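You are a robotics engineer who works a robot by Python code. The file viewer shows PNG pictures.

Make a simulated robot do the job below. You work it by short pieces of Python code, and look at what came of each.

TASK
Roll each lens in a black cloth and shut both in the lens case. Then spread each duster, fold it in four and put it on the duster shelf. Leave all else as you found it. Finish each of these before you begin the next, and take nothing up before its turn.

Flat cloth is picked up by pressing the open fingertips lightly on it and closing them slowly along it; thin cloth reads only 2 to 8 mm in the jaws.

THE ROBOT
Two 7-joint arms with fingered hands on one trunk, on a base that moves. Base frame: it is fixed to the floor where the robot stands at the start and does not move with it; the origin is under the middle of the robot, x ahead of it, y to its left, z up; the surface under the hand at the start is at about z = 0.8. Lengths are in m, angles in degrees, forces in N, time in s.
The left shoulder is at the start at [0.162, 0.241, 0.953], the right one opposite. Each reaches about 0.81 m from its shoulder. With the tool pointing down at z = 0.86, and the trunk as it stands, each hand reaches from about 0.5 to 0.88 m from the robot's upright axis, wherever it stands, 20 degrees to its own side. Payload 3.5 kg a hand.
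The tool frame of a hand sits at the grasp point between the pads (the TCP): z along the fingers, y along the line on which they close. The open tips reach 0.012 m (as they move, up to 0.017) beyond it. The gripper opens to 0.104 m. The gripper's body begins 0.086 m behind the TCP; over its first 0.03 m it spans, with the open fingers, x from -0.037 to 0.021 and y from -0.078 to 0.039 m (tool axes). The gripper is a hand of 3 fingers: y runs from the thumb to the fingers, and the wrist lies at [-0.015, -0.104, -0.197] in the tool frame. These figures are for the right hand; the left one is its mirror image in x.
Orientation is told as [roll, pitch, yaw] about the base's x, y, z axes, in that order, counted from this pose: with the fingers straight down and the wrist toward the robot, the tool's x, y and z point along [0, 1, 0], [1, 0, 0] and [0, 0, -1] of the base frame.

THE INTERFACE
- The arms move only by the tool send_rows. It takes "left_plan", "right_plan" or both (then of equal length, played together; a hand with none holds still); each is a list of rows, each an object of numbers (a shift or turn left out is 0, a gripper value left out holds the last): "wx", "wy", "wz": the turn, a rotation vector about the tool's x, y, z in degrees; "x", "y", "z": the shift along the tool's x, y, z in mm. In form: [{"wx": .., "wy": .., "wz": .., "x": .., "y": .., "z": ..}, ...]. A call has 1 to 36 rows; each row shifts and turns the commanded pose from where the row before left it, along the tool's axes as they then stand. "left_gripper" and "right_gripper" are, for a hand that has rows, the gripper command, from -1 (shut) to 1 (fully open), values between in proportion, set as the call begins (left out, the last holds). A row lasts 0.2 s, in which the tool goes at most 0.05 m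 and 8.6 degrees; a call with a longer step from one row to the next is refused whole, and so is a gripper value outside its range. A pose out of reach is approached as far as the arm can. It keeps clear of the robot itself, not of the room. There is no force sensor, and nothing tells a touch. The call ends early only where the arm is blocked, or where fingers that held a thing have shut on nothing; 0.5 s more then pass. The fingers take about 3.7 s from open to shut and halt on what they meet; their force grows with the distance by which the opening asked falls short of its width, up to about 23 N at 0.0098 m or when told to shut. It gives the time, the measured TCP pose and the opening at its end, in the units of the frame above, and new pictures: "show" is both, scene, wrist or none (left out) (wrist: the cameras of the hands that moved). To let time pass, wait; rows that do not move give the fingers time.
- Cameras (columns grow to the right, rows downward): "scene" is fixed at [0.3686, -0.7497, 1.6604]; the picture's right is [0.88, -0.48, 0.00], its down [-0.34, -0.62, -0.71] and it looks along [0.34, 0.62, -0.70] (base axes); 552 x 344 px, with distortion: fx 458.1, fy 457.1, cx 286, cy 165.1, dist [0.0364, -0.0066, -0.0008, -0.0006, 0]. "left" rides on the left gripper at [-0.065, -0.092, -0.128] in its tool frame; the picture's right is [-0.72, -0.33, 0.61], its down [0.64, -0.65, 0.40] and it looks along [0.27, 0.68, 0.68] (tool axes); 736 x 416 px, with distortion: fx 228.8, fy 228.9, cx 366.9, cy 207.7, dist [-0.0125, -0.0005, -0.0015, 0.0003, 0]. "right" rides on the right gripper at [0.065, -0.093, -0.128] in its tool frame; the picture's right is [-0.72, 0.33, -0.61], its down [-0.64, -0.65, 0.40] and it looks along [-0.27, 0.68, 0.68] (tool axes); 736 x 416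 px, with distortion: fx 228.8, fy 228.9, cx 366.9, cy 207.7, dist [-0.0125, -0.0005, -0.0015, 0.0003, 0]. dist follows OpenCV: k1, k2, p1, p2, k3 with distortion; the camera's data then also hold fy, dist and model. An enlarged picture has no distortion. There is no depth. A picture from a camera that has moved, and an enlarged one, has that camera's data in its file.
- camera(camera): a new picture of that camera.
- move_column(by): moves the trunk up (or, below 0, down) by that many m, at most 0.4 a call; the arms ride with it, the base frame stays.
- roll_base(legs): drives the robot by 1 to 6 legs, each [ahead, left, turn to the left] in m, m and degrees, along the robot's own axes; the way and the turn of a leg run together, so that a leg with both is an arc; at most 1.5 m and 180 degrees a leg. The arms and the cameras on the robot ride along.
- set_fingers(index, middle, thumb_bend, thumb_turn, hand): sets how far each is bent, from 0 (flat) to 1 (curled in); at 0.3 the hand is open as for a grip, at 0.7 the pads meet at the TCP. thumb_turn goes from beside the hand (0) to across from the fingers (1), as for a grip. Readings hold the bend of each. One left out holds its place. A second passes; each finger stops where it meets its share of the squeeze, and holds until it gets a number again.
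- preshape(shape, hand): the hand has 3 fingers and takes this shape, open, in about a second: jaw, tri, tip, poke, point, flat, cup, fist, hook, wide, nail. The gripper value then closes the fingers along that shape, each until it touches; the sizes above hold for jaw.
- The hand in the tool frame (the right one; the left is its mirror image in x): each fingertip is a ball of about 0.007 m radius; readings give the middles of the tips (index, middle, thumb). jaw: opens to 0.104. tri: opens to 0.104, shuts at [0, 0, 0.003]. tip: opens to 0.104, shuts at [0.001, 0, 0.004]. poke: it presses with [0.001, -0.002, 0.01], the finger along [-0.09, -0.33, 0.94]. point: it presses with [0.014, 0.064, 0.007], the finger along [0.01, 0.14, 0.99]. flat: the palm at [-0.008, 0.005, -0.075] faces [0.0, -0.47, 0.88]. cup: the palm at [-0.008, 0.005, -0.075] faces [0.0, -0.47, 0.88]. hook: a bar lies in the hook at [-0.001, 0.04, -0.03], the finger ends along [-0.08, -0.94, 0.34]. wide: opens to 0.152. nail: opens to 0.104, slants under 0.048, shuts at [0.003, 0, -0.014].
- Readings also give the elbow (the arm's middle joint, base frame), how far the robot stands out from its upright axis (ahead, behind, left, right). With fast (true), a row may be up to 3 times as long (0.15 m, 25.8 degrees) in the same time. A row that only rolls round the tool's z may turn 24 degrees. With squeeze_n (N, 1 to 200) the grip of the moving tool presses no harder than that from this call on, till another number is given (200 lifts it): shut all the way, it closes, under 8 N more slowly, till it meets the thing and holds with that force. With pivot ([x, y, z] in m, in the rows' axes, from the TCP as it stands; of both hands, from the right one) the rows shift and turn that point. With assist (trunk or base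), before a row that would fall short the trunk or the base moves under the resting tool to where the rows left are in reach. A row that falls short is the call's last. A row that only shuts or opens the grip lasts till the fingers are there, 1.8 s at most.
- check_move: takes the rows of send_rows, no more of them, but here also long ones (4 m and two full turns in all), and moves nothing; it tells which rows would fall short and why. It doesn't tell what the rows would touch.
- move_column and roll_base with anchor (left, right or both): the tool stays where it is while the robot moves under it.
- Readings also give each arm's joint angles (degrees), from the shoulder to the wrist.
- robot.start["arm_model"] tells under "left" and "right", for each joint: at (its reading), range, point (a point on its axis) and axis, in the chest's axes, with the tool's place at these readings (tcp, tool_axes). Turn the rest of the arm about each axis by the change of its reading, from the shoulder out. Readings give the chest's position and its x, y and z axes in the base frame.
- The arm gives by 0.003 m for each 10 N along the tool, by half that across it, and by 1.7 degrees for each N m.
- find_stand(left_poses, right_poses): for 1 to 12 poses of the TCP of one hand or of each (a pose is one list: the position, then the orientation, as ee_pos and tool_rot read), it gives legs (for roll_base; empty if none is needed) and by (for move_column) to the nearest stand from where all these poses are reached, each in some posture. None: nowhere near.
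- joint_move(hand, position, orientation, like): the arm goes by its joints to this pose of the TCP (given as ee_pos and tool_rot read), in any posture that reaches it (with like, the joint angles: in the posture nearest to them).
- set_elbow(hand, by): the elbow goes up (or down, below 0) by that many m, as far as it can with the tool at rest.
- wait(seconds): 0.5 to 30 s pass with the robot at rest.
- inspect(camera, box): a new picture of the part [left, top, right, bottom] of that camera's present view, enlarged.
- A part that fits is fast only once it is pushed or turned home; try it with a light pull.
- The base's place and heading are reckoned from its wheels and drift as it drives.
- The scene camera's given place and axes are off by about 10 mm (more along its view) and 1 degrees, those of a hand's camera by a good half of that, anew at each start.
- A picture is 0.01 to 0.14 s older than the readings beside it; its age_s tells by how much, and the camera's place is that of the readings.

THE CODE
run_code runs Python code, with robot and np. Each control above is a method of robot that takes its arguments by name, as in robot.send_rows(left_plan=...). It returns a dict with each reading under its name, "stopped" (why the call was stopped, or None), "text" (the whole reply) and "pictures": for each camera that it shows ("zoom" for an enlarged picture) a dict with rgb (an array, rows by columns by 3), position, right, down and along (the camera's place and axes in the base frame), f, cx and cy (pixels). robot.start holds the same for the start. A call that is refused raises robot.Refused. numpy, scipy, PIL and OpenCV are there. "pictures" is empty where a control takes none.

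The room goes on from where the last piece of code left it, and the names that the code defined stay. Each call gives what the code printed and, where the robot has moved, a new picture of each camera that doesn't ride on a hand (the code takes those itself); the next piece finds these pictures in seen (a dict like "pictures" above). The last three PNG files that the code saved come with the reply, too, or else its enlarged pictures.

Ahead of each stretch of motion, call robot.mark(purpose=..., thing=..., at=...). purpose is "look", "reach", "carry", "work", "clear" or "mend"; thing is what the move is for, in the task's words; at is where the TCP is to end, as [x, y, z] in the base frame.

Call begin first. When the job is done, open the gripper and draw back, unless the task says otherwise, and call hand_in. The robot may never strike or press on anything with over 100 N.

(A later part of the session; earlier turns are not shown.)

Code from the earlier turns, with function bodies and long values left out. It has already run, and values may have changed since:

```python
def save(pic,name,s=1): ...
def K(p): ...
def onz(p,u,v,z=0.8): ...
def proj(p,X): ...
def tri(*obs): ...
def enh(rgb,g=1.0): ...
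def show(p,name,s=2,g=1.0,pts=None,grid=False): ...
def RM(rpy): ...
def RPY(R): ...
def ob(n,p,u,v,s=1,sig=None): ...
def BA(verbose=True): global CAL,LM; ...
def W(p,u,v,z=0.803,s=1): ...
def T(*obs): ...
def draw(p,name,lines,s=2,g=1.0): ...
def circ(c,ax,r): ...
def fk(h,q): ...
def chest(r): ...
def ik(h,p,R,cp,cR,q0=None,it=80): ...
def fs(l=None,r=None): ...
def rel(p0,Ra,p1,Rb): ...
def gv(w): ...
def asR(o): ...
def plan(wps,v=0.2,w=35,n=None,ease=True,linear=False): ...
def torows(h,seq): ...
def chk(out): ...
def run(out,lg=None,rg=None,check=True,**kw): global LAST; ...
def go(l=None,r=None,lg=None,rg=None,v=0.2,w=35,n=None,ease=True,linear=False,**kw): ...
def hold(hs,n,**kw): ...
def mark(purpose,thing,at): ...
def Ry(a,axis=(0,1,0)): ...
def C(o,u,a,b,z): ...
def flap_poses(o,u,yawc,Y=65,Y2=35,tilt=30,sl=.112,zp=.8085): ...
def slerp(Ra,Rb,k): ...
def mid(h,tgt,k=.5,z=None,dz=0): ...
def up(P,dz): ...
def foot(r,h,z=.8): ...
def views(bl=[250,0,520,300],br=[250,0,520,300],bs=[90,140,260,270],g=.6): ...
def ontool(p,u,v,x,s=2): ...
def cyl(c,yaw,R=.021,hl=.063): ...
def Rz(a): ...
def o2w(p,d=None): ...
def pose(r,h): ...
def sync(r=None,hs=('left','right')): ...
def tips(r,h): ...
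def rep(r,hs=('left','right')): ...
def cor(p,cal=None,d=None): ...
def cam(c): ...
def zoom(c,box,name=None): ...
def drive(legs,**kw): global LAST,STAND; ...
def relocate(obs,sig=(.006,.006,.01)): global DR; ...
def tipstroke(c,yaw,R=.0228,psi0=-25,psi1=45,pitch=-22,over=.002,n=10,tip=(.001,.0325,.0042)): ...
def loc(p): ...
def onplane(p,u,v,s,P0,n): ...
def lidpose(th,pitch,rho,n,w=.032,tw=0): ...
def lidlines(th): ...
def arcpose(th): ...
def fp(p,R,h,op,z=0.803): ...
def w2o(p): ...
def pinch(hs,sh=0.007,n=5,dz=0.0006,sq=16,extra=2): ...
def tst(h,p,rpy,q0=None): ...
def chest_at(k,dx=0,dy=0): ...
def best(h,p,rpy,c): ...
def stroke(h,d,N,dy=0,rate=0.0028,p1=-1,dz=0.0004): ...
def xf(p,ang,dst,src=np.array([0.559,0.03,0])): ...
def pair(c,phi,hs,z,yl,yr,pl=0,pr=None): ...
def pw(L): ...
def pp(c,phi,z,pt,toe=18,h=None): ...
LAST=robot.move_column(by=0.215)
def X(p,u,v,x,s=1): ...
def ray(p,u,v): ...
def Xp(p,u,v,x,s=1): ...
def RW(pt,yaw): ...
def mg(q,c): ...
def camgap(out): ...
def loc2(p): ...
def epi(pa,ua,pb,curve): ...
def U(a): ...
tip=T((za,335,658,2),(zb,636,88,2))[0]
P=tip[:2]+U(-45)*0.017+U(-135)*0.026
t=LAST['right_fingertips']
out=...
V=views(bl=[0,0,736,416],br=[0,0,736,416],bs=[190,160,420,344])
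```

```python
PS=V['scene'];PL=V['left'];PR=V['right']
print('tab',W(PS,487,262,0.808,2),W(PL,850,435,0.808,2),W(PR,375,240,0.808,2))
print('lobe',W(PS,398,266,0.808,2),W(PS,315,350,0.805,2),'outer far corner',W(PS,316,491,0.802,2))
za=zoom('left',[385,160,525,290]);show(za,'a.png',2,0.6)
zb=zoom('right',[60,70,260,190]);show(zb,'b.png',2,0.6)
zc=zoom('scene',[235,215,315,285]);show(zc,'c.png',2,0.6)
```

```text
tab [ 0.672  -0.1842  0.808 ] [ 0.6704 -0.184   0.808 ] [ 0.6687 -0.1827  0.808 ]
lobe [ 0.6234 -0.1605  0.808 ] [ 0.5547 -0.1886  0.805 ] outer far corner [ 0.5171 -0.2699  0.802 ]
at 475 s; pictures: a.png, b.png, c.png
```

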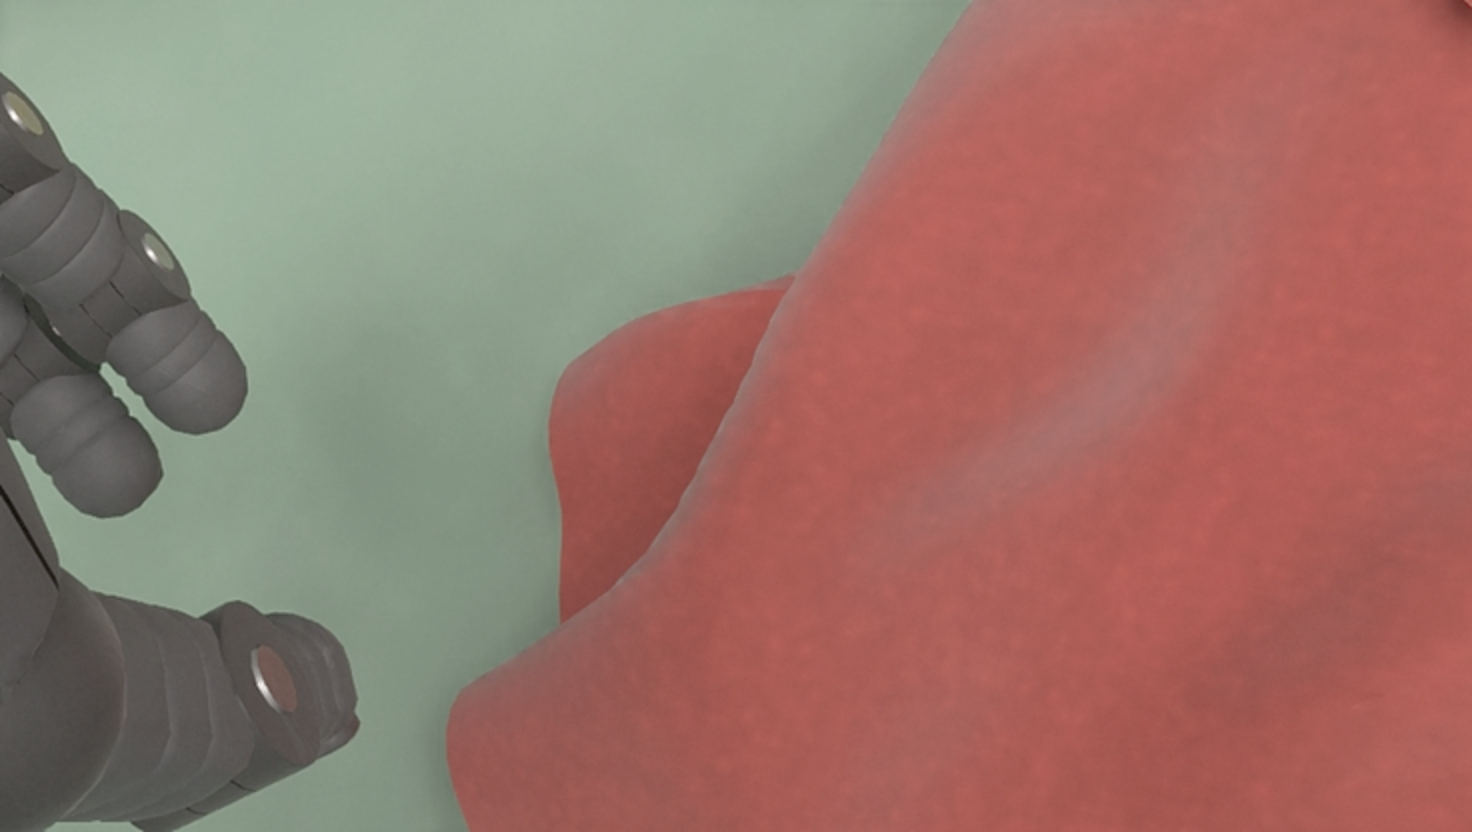

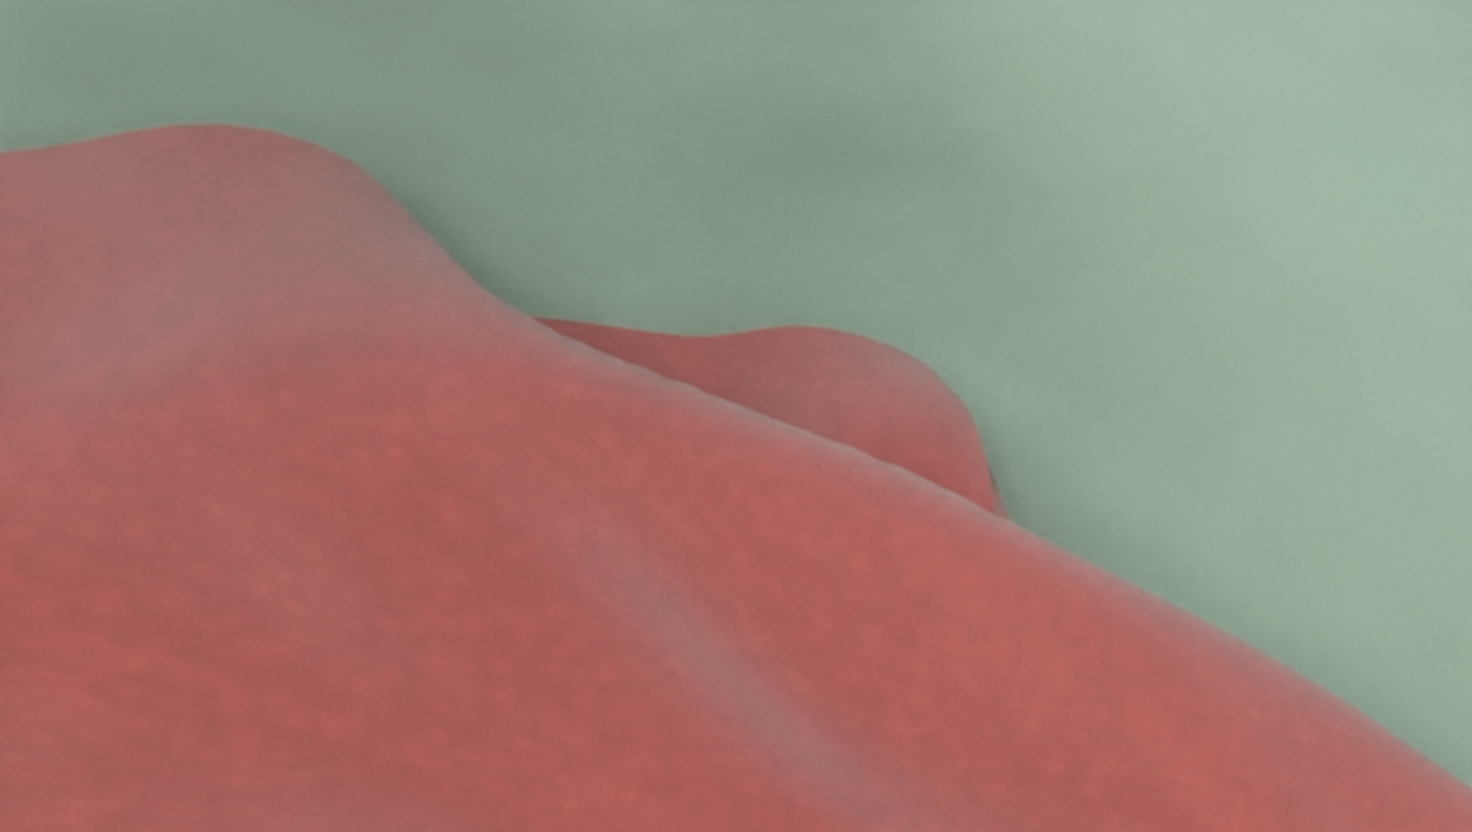

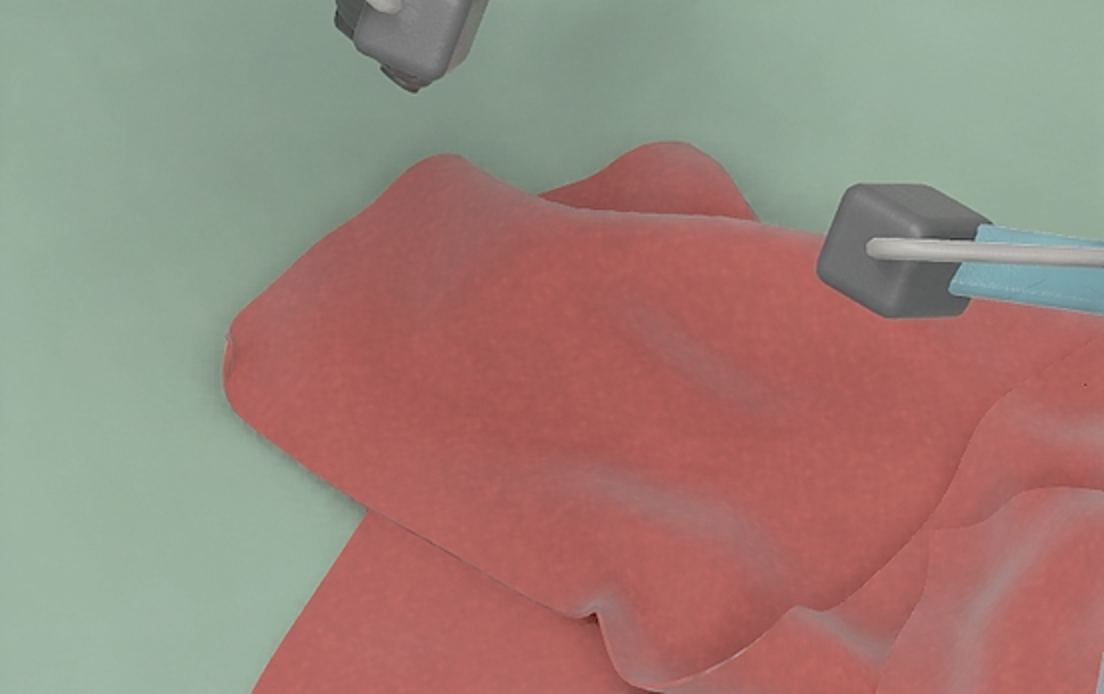

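```python
for z in (0.803,0.812):
    print(z,'tab L',[W(za,*uv,z,2)[:2] for uv in [(562,620),(556,480),(550,410),(570,365),(650,315),(793,275)]])
    print(z,'tab R',[W(zb,*uv,z,2)[:2] for uv in [(537,318),(700,335),(800,326),(900,350),(965,405),(1003,510)]])
    print(z,'tab S',[W(zc,*uv,z,2)[:2] for uv in [(540,195),(600,172),(660,142),(710,160),(757,217)]])
    print(z,'lobe L',[W(PL,*uv,z,2)[:2] for uv in [(1040,250),(915,408),(880,485),(818,535),(860,680),(915,712),(1018,680)]])
    print(z,'lobe R',[W(PR,*uv,z,2)[:2] for uv in [(570,385),(410,290),(280,235),(195,182),(0,202)]])
print('outer end edge',[W(PL,*uv,0.802,2)[:2] for uv in [(1018,680),(1143,830)]],[W(PS,*uv,0.802,2)[:2] for uv in [(370,402),(316,491),(470,557)]])
print('near corners',T((PL,1028,210,2),(PR,611,381,2)),T((PL,1183,350,2),(PR,449,458,2)))
```

```text
0.803 tab L [array([ 0.635 , -0.1789]), array([ 0.6567, -0.1799]), array([ 0.6685, -0.1799]), array([ 0.6753, -0.1838]), array([ 0.6803, -0.1974]), array([ 0.6806, -0.219 ])]
0.803 tab R [array([ 0.6356, -0.1795]), array([ 0.6508, -0.1805]), array([ 0.6618, -0.1778]), array([ 0.6722, -0.1808]), array([ 0.6776, -0.1899]), array([ 0.6775, -0.208 ])]
0.803 tab S [array([ 0.6388, -0.1788]), array([ 0.6539, -0.1798]), array([ 0.6701, -0.1791]), array([ 0.6778, -0.1892]), array([ 0.6793, -0.2084])]
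0.803 lobe L [array([ 0.7438, -0.2848]), array([ 0.6787, -0.2167]), array([ 0.643 , -0.1947]), array([ 0.6226, -0.1601]), array([ 0.5613, -0.1766]), array([ 0.5525, -0.1978]), array([ 0.5657, -0.2348])]
0.803 lobe R [array([ 0.7387, -0.275 ]), array([ 0.677 , -0.2088]), array([ 0.6354, -0.1795]), array([ 0.6144, -0.1545]), array([ 0.5683, -0.1736])]
0.812 tab L [array([ 0.6322, -0.1829]), array([ 0.653 , -0.1838]), array([ 0.6642, -0.1838]), array([ 0.6707, -0.1875]), array([ 0.6754, -0.2005]), array([ 0.6758, -0.2211])]
0.812 tab R [array([ 0.6348, -0.187 ]), array([ 0.6495, -0.188 ]), array([ 0.66  , -0.1854]), array([ 0.67  , -0.1883]), array([ 0.6752, -0.197 ]), array([ 0.6751, -0.2144])]
0.812 tab S [array([ 0.636 , -0.1846]), array([ 0.6509, -0.1856]), array([ 0.667 , -0.1849]), array([ 0.6746, -0.195 ]), array([ 0.6761, -0.214 ])]
0.812 lobe L [array([ 0.7361, -0.2839]), array([ 0.6739, -0.2189]), array([ 0.6398, -0.198 ]), array([ 0.6204, -0.1649]), array([ 0.5618, -0.1806]), array([ 0.5535, -0.2009]), array([ 0.5661, -0.2362])]
0.812 lobe R [array([ 0.7339, -0.2788]), array([ 0.6746, -0.2152]), array([ 0.6347, -0.187 ]), array([ 0.6145, -0.163 ]), array([ 0.5703, -0.1814])]
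outer end edge [array([ 0.5657, -0.2347]), array([ 0.5314, -0.2573])] [array([ 0.5679, -0.2339]), array([ 0.5171, -0.2699]), array([ 0.5724, -0.3452])]
near corners (array([ 0.7537, -0.2844,  0.8211]), [0.0003, 0.0003]) (array([ 0.6639, -0.3074,  0.8225]), [0.0002, 0.0002])
at 475 s; pictures: none, as the robot has not moved
```

```python
P=np.array([0.670,-0.194])-U(35)*0.0205+np.array([0.001,0.0007])
mark('mend','red duster',[P[0],P[1],0.8105])
out=plan({'left':[(np.r_[P+U(35)*0.034,0.842],RW(0,34)),(np.r_[P+U(35)*0.031,0.8215],RW(0,35)),(np.r_[P+U(35)*0.003,0.8185],RW(0,35)),(np.r_[P,0.8105],RW(0,35))]},v=0.05,w=20)
print(P,len(out['left']),chk(out))
run(out)
V=views(bl=[290,130,520,340],br=[40,40,300,200],bs=[225,200,325,290])
```

```text
[ 0.6542 -0.2051] 14 ['every row is in reach']
left [ 0.6539 -0.2055  0.813 ] [ 0.   0.  34.9] err [-0.3 -0.5  2.5] [ 0.   0.  -0.1] w 0.0288 tips [[-0.0058, 0.0202, 0.0039], [0.0108, 0.0213, 0.0039], [-0.0007, -0.0212, 0.0032]] q [71.1, 5.7, -103.3, 74.4, 34.9, -84.8, 117.7]
t 477.7 stopped None chest [0.1702, -0.2515, 1.2501] base [0.1319, -0.2549, -0.6]
at 478 s; pictures: scene, a.png, b.png, c.png
```

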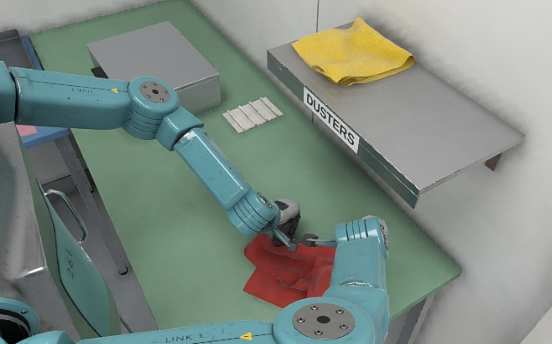

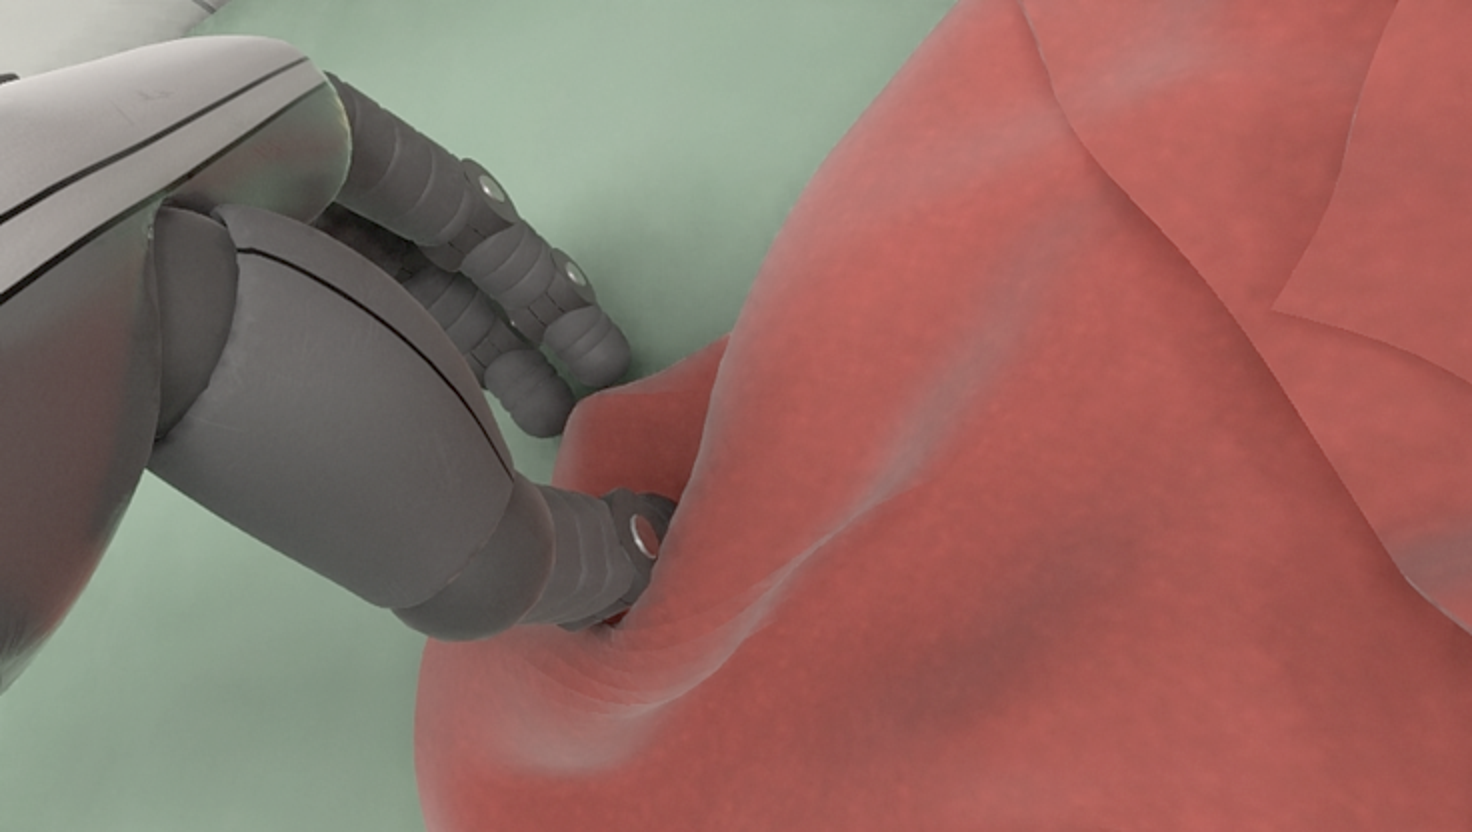

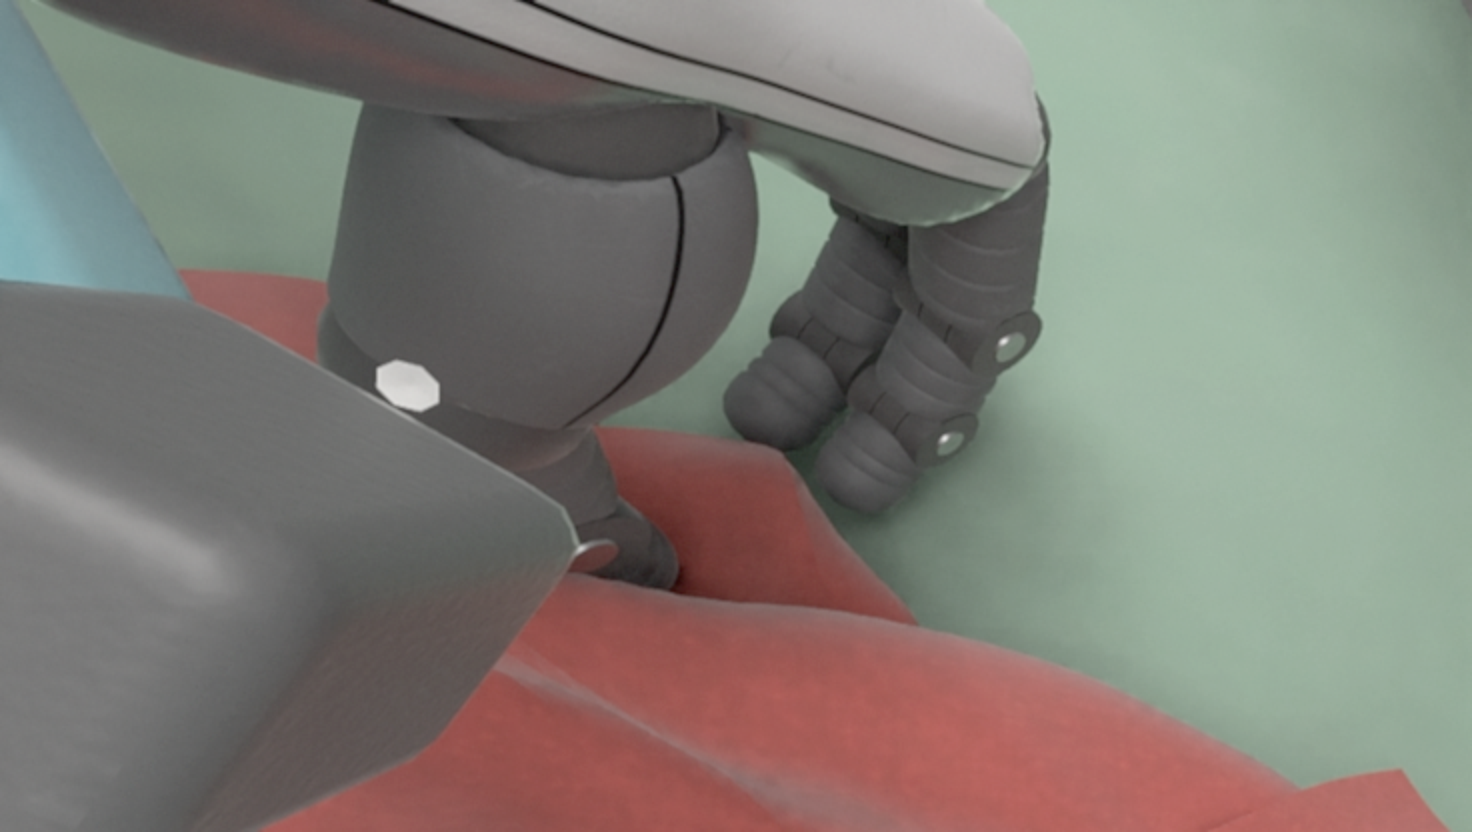

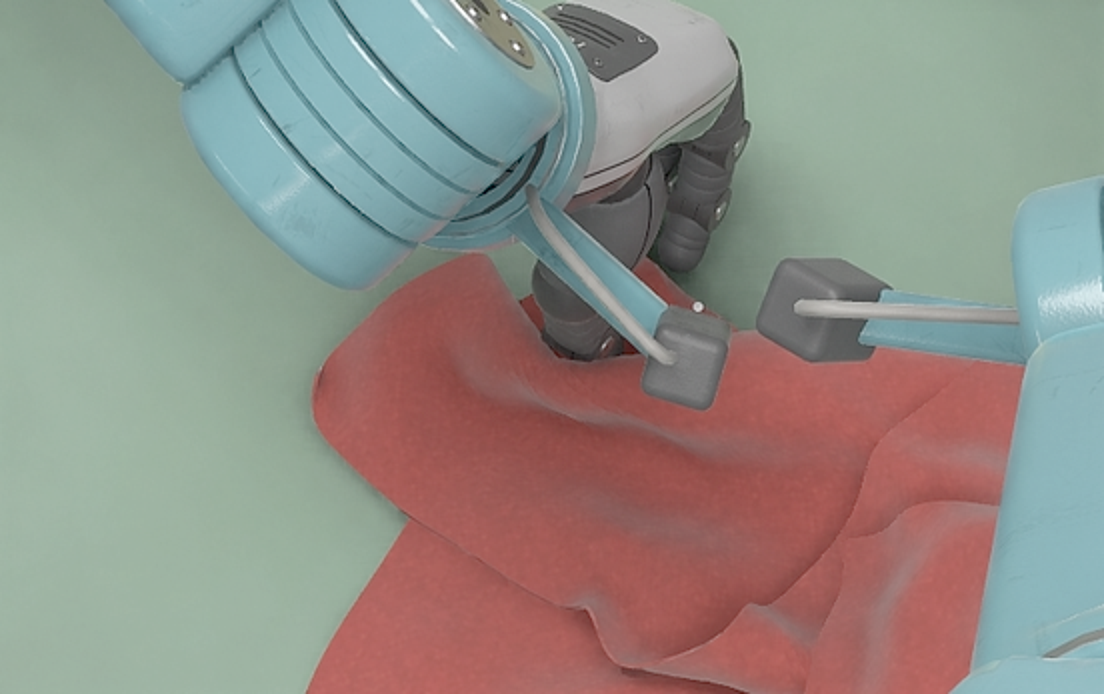

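```python
pinch(['left'],sh=0.003,n=6,dz=0,extra=2)
t=LAST['left_fingertips'];print('gap',t[0][1]-t[2][1],t[1][1]-t[2][1])
V=views(bl=[290,130,520,340],br=[40,40,300,200],bs=[225,200,325,290])
```

```text
left [ 0.6563 -0.2057  0.8143] [-0.1  0.  34.8] err [-0.4 -2.3  3.8] [-0.1 -0.1 -0.2] w 0.0 tips [[-0.0027, 0.0031, 0.0041], [0.0126, 0.0013, 0.0029], [0.0011, -0.0122, 0.0036]] q [71.2, 5.7, -103.1, 74.0, 35.0, -84.5, 117.3]
t 480.9 stopped None chest [0.1699, -0.2517, 1.2501] base [0.1319, -0.2549, -0.6]
gap 0.015300000000000001 0.013500000000000002
at 481 s; pictures: scene, a.png, b.png, c.png
```

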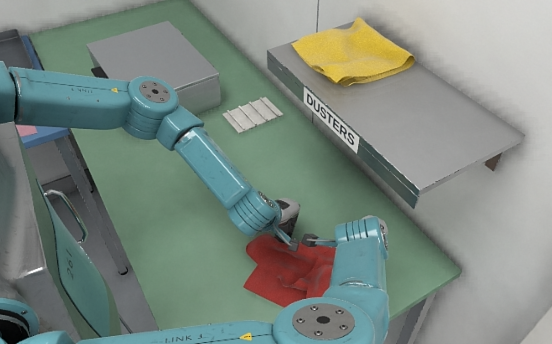

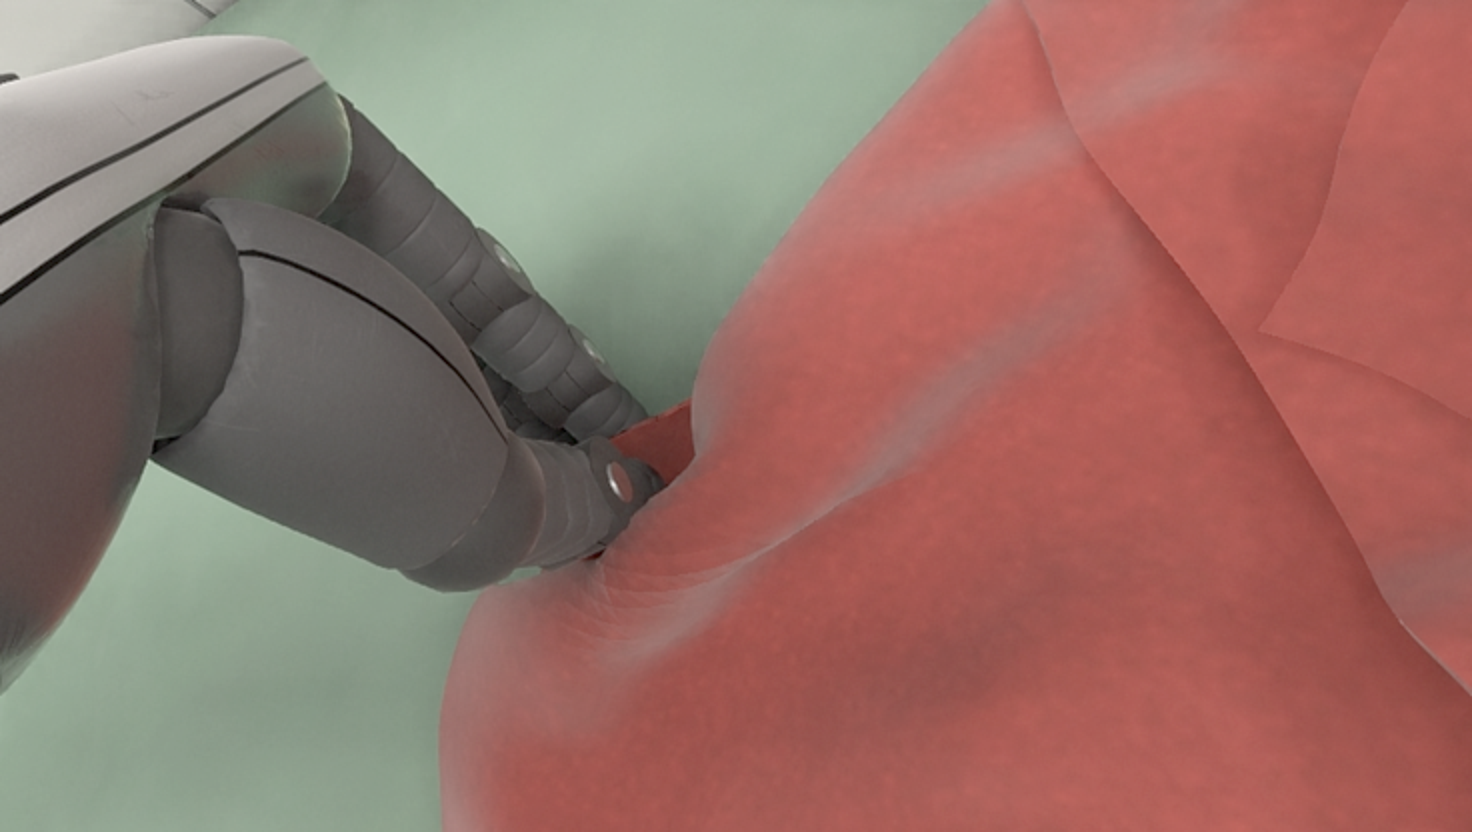

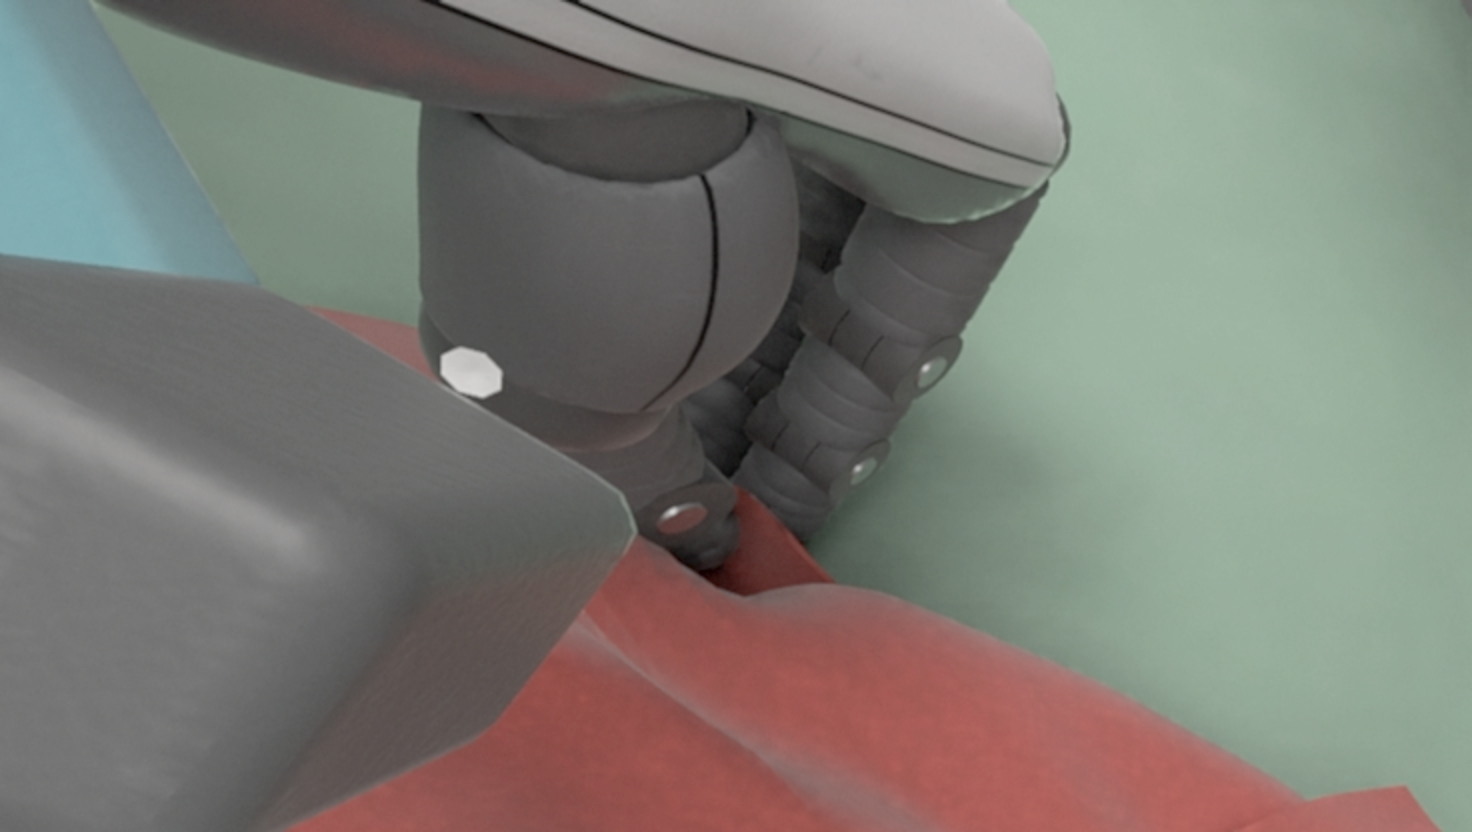

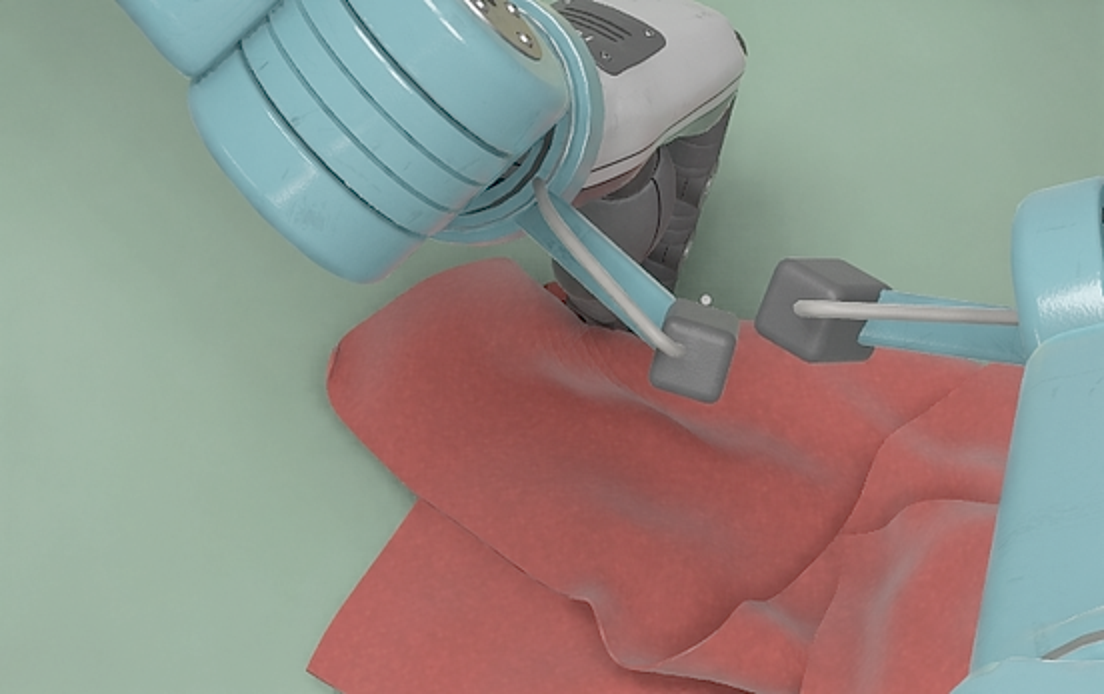

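```python
mark('mend','red duster',[0.618,-0.393,1.012])
out=plan({'left':[([0.652,-0.198,0.855],RW(0,33)),([0.595,-0.175,0.94],RW(0,28)),([0.515,-0.165,1.012],RM([0,5,24]))],
          'right':[([0.727,-0.375,0.90],RW(0,34)),([0.675,-0.39,0.95],RW(0,37)),([0.62,-0.393,1.012],RM([0,5,42]))]},v=0.11,w=25)
print(len(out['left']),chk(out),min(camgap(out)))
run(out)
V=views(bl=[0,0,736,416],br=[0,0,736,416],bs=[150,130,420,344])
```

```text
14 ['every row is in reach'] 0.08
left [ 0.5144 -0.1654  1.0126] [-0.   4.8 24.2] err [-0.6 -0.4  0.6] [ 0.1 -0.2  0.2] w 0.0 tips [[-0.0027, 0.0031, 0.0041], [0.0123, 0.0015, 0.0037], [0.0011, -0.0122, 0.0036]] q [101.2, 23.8, -102.1, 131.2, 63.4, -100.7, 131.0]
right [ 0.6197 -0.3924  1.012 ] [ 0.1  5.2 42. ] err [-0.3  0.6  0. ] [-0.1  0.2  0. ] w 0.0 tips [[0.0049, 0.0034, 0.0044], [-0.0116, 0.0042, 0.0052], [0.0012, -0.0116, 0.0029]] q [116.0, 42.9, -122.2, 112.2, -100.1, 39.6, -147.1]
t 484.1 stopped None chest [0.1707, -0.2515, 1.2502] base [0.1319, -0.2549, -0.6]
at 485 s; pictures: scene, a.png, b.png, c.png
```

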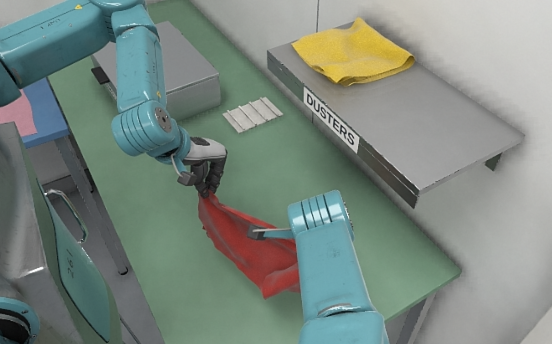

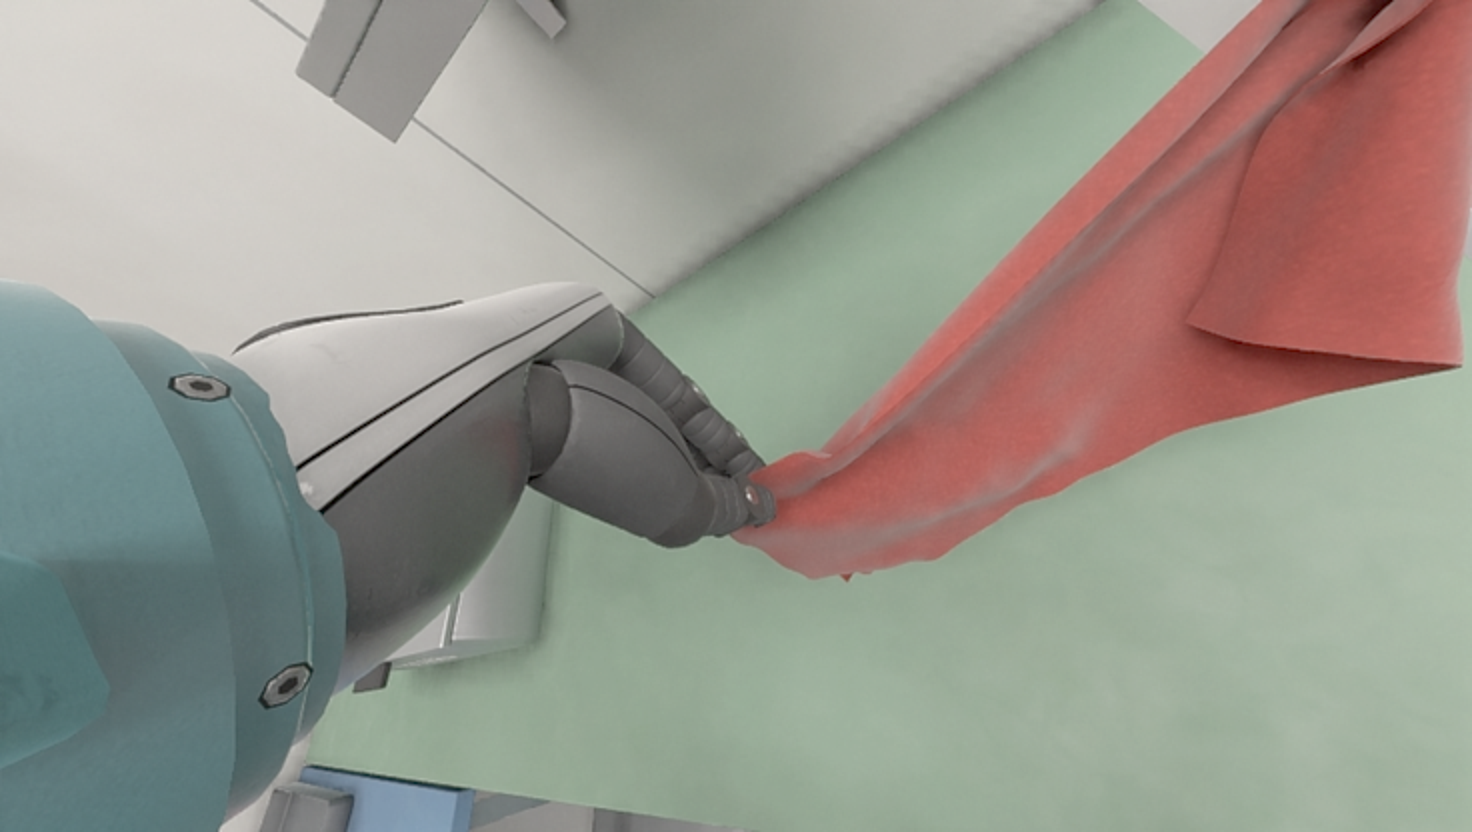

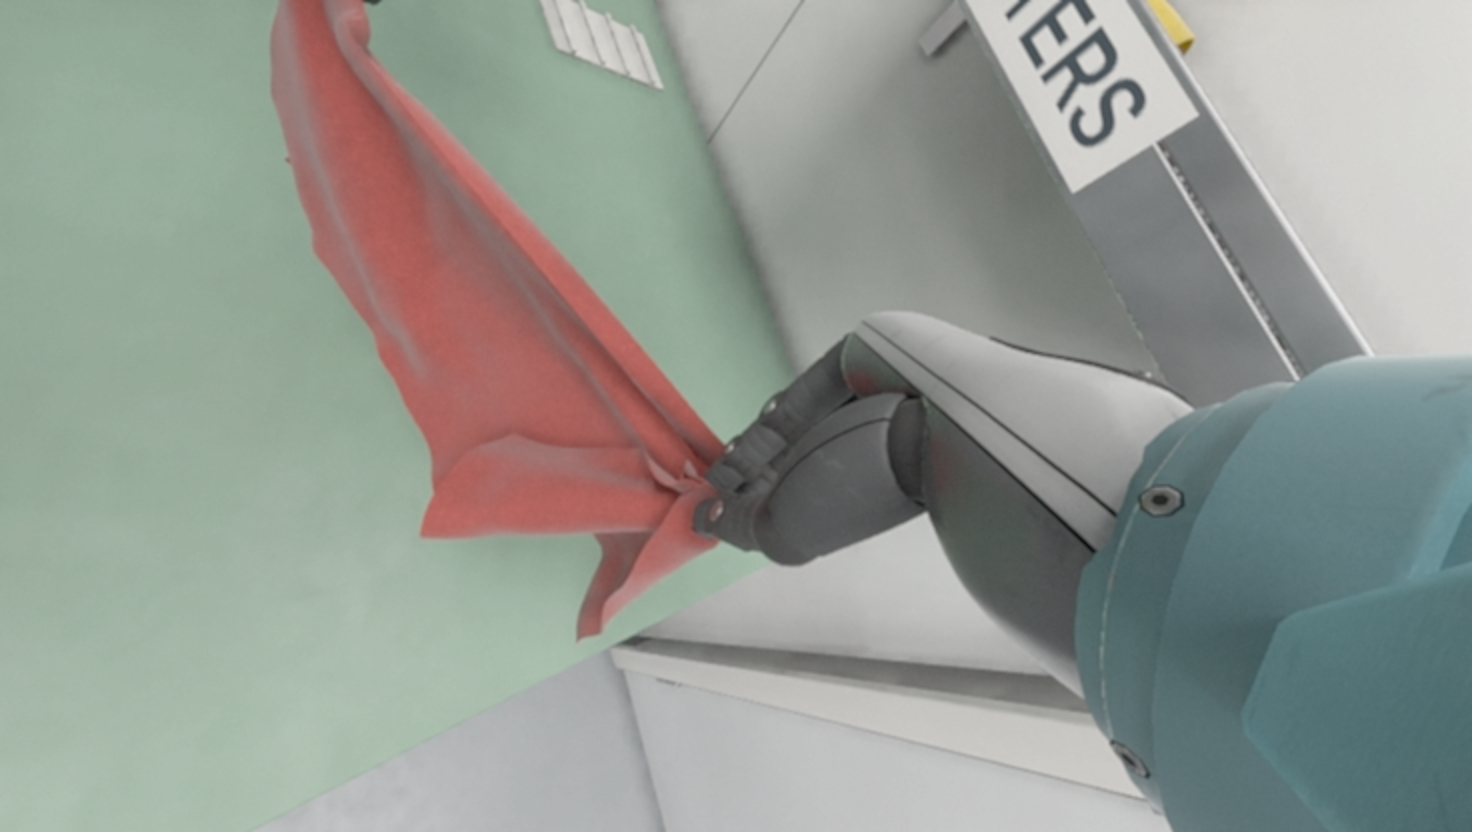

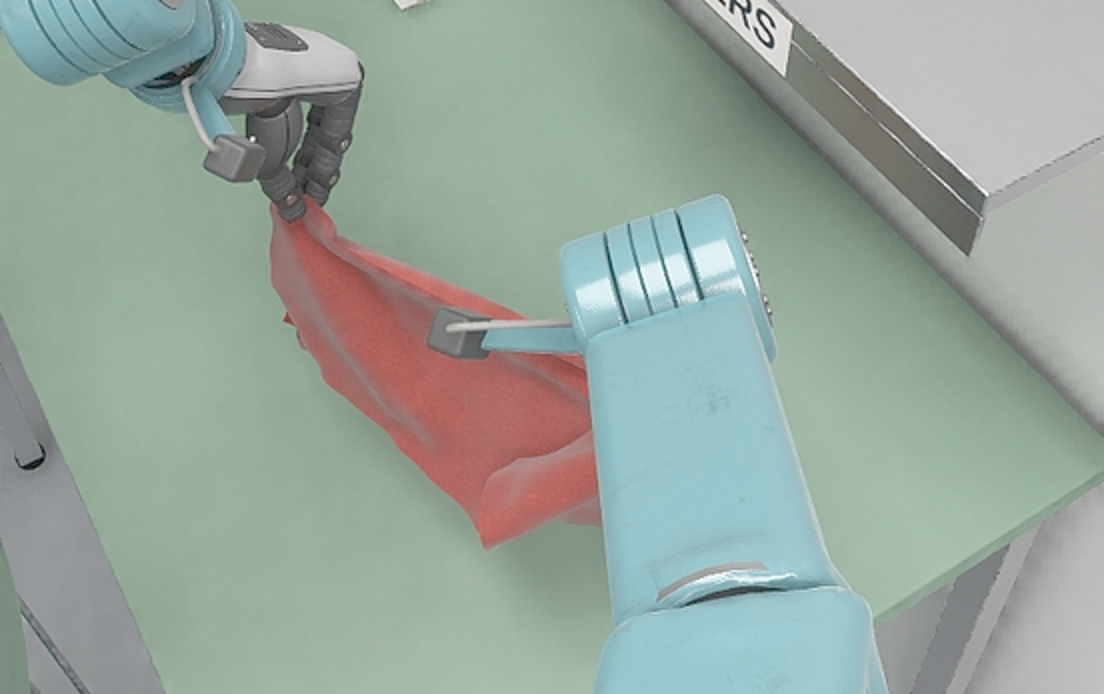

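```python
ch=chest(LAST)
PL=V['left'];PR=V['right']
print(T((PL,1462,365,2),(PR,422,537,2)),T((PL,1188,322,2),(PR,514,435,2)))
for p in [[0.46,-0.30,1.005],[0.50,-0.25,1.005],[0.50,-0.32,1.005],[0.50,-0.36,0.9],[0.52,-0.40,0.822],[0.50,-0.36,0.822]]:
    print(p,[(yw,pt,round(float(best('right',p,[0,pt,yw],ch)[0]),1)) for yw in (50,70,90) for pt in (0,20)])
for p in [[0.68,-0.12,1.005],[0.70,-0.18,1.005],[0.72,-0.24,0.9],[0.75,-0.30,0.822],[0.74,-0.26,0.822]]:
    print(p,[(yw,pt,round(float(best('left',p,[0,pt,yw],ch)[0]),1)) for yw in (-30,-50,-70) for pt in (0,-15)])
```

```text
(array([ 0.5206, -0.3732,  0.9303]), [0.0005, 0.0005]) (array([ 0.5646, -0.3302,  0.9208]), [0.0008, 0.0008])
[0.46, -0.3, 1.005] [(50, 0, 1.6), (50, 20, 16.1), (70, 0, 7.2), (70, 20, 18.4), (90, 0, -19.0), (90, 20, -9.6)]
[0.5, -0.25, 1.005] [(50, 0, 14.5), (50, 20, 30.8), (70, 0, 20.0), (70, 20, 16.2), (90, 0, -4.9), (90, 20, -29.0)]
[0.5, -0.32, 1.005] [(50, 0, 8.0), (50, 20, 22.3), (70, 0, 14.5), (70, 20, 10.8), (90, 0, -51.8), (90, 20, -47.3)]
[0.5, -0.36, 0.9] [(50, 0, 14.3), (50, 20, 24.5), (70, 0, 18.2), (70, 20, 11.0), (90, 0, -70.5), (90, 20, -53.2)]
[0.52, -0.4, 0.822] [(50, 0, 18.0), (50, 20, 26.0), (70, 0, 8.6), (70, 20, 4.1), (90, 0, -60.3), (90, 20, -90.8)]
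[0.5, -0.36, 0.822] [(50, 0, 12.0), (50, 20, 32.9), (70, 0, 20.6), (70, 20, 14.5), (90, 0, -35.6), (90, 20, -32.7)]
[0.68, -0.12, 1.005] [(-30, 0, 42.2), (-30, -15, 32.3), (-50, 0, 49.4), (-50, -15, 42.2), (-70, 0, 55.0), (-70, -15, 56.7)]
[0.7, -0.18, 1.005] [(-30, 0, 50.8), (-30, -15, 39.5), (-50, 0, 54.1), (-50, -15, 48.3), (-70, 0, 50.9), (-70, -15, 57.9)]
[0.72, -0.24, 0.9] [(-30, 0, 39.2), (-30, -15, 46.1), (-50, 0, 39.3), (-50, -15, 47.7), (-70, 0, 34.9), (-70, -15, 41.9)]
[0.75, -0.3, 0.822] [(-30, 0, 15.5), (-30, -15, 26.7), (-50, 0, -3.7), (-50, -15, 25.5), (-70, 0, -26.9), (-70, -15, -19.4)]
[0.74, -0.26, 0.822] [(-30, 0, 27.4), (-30, -15, 35.5), (-50, 0, 25.1), (-50, -15, 35.2), (-70, 0, -11.6), (-70, -15, 9.5)]
at 485 s; pictures: none, as the robot has not moved
```

```python
L6=[pair([0.572,-0.278],97,0.125,1.012,8,54,2,8),pair([0.582,-0.275],75,0.126,1.012,-12,64,-3,9),pair([0.588,-0.275],53,0.128,1.012,-30,70,-8,9),pair([0.59,-0.275],35,0.131,1.01,-45,72,-12,8)]
print([mg(q,ch) for q in L6],L6[-1][0][0],L6[-1][1][0])
out=plan(pw(L6),v=0.1,w=25);c=chk(out);print(len(out['left']),c,min(camgap(out)))
if c==['every row is in reach']:
    mark('mend','red duster',list(L6[-1][1][0]))
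    run(out)
    V=views(bl=[0,0,736,416],br=[0,0,736,416],bs=[150,130,420,344])
```

```text
[[15.4, 3.6], [22.5, -13.8], [34.3, -6.0], [47.0, 7.4]] [ 0.6973 -0.1999  1.01  ] [ 0.4827 -0.3501  1.01  ]
17 ['every row is in reach'] 0.151
left [ 0.6969 -0.2006  1.0107] [  0. -12. -45.] err [-0.4 -0.8  0.7] [ 0. -0.  0.] w 0.0 tips [[-0.0022, 0.0044, 0.0041], [0.0118, 0.0003, 0.0031], [-0.0006, -0.0111, 0.0028]] q [103.9, 33.1, -114.3, 98.0, 63.2, -25.3, 40.3]
right [ 0.486  -0.3497  1.0101] [-0.1  8.  71.2] err [3.3 0.5 0.1] [-0.  -0.1 -0.8] w 0.0 tips [[0.005, 0.0042, 0.0044], [-0.0109, 0.002, 0.0027], [0.0012, -0.0116, 0.0029]] q [115.6, 43.4, -118.9, 132.1, -99.0, 41.6, -160.0]
t 490.9 stopped None chest [0.1705, -0.2515, 1.2503] base [0.1319, -0.2549, -0.6]
at 492 s; pictures: scene, a.png, b.png, c.png
```

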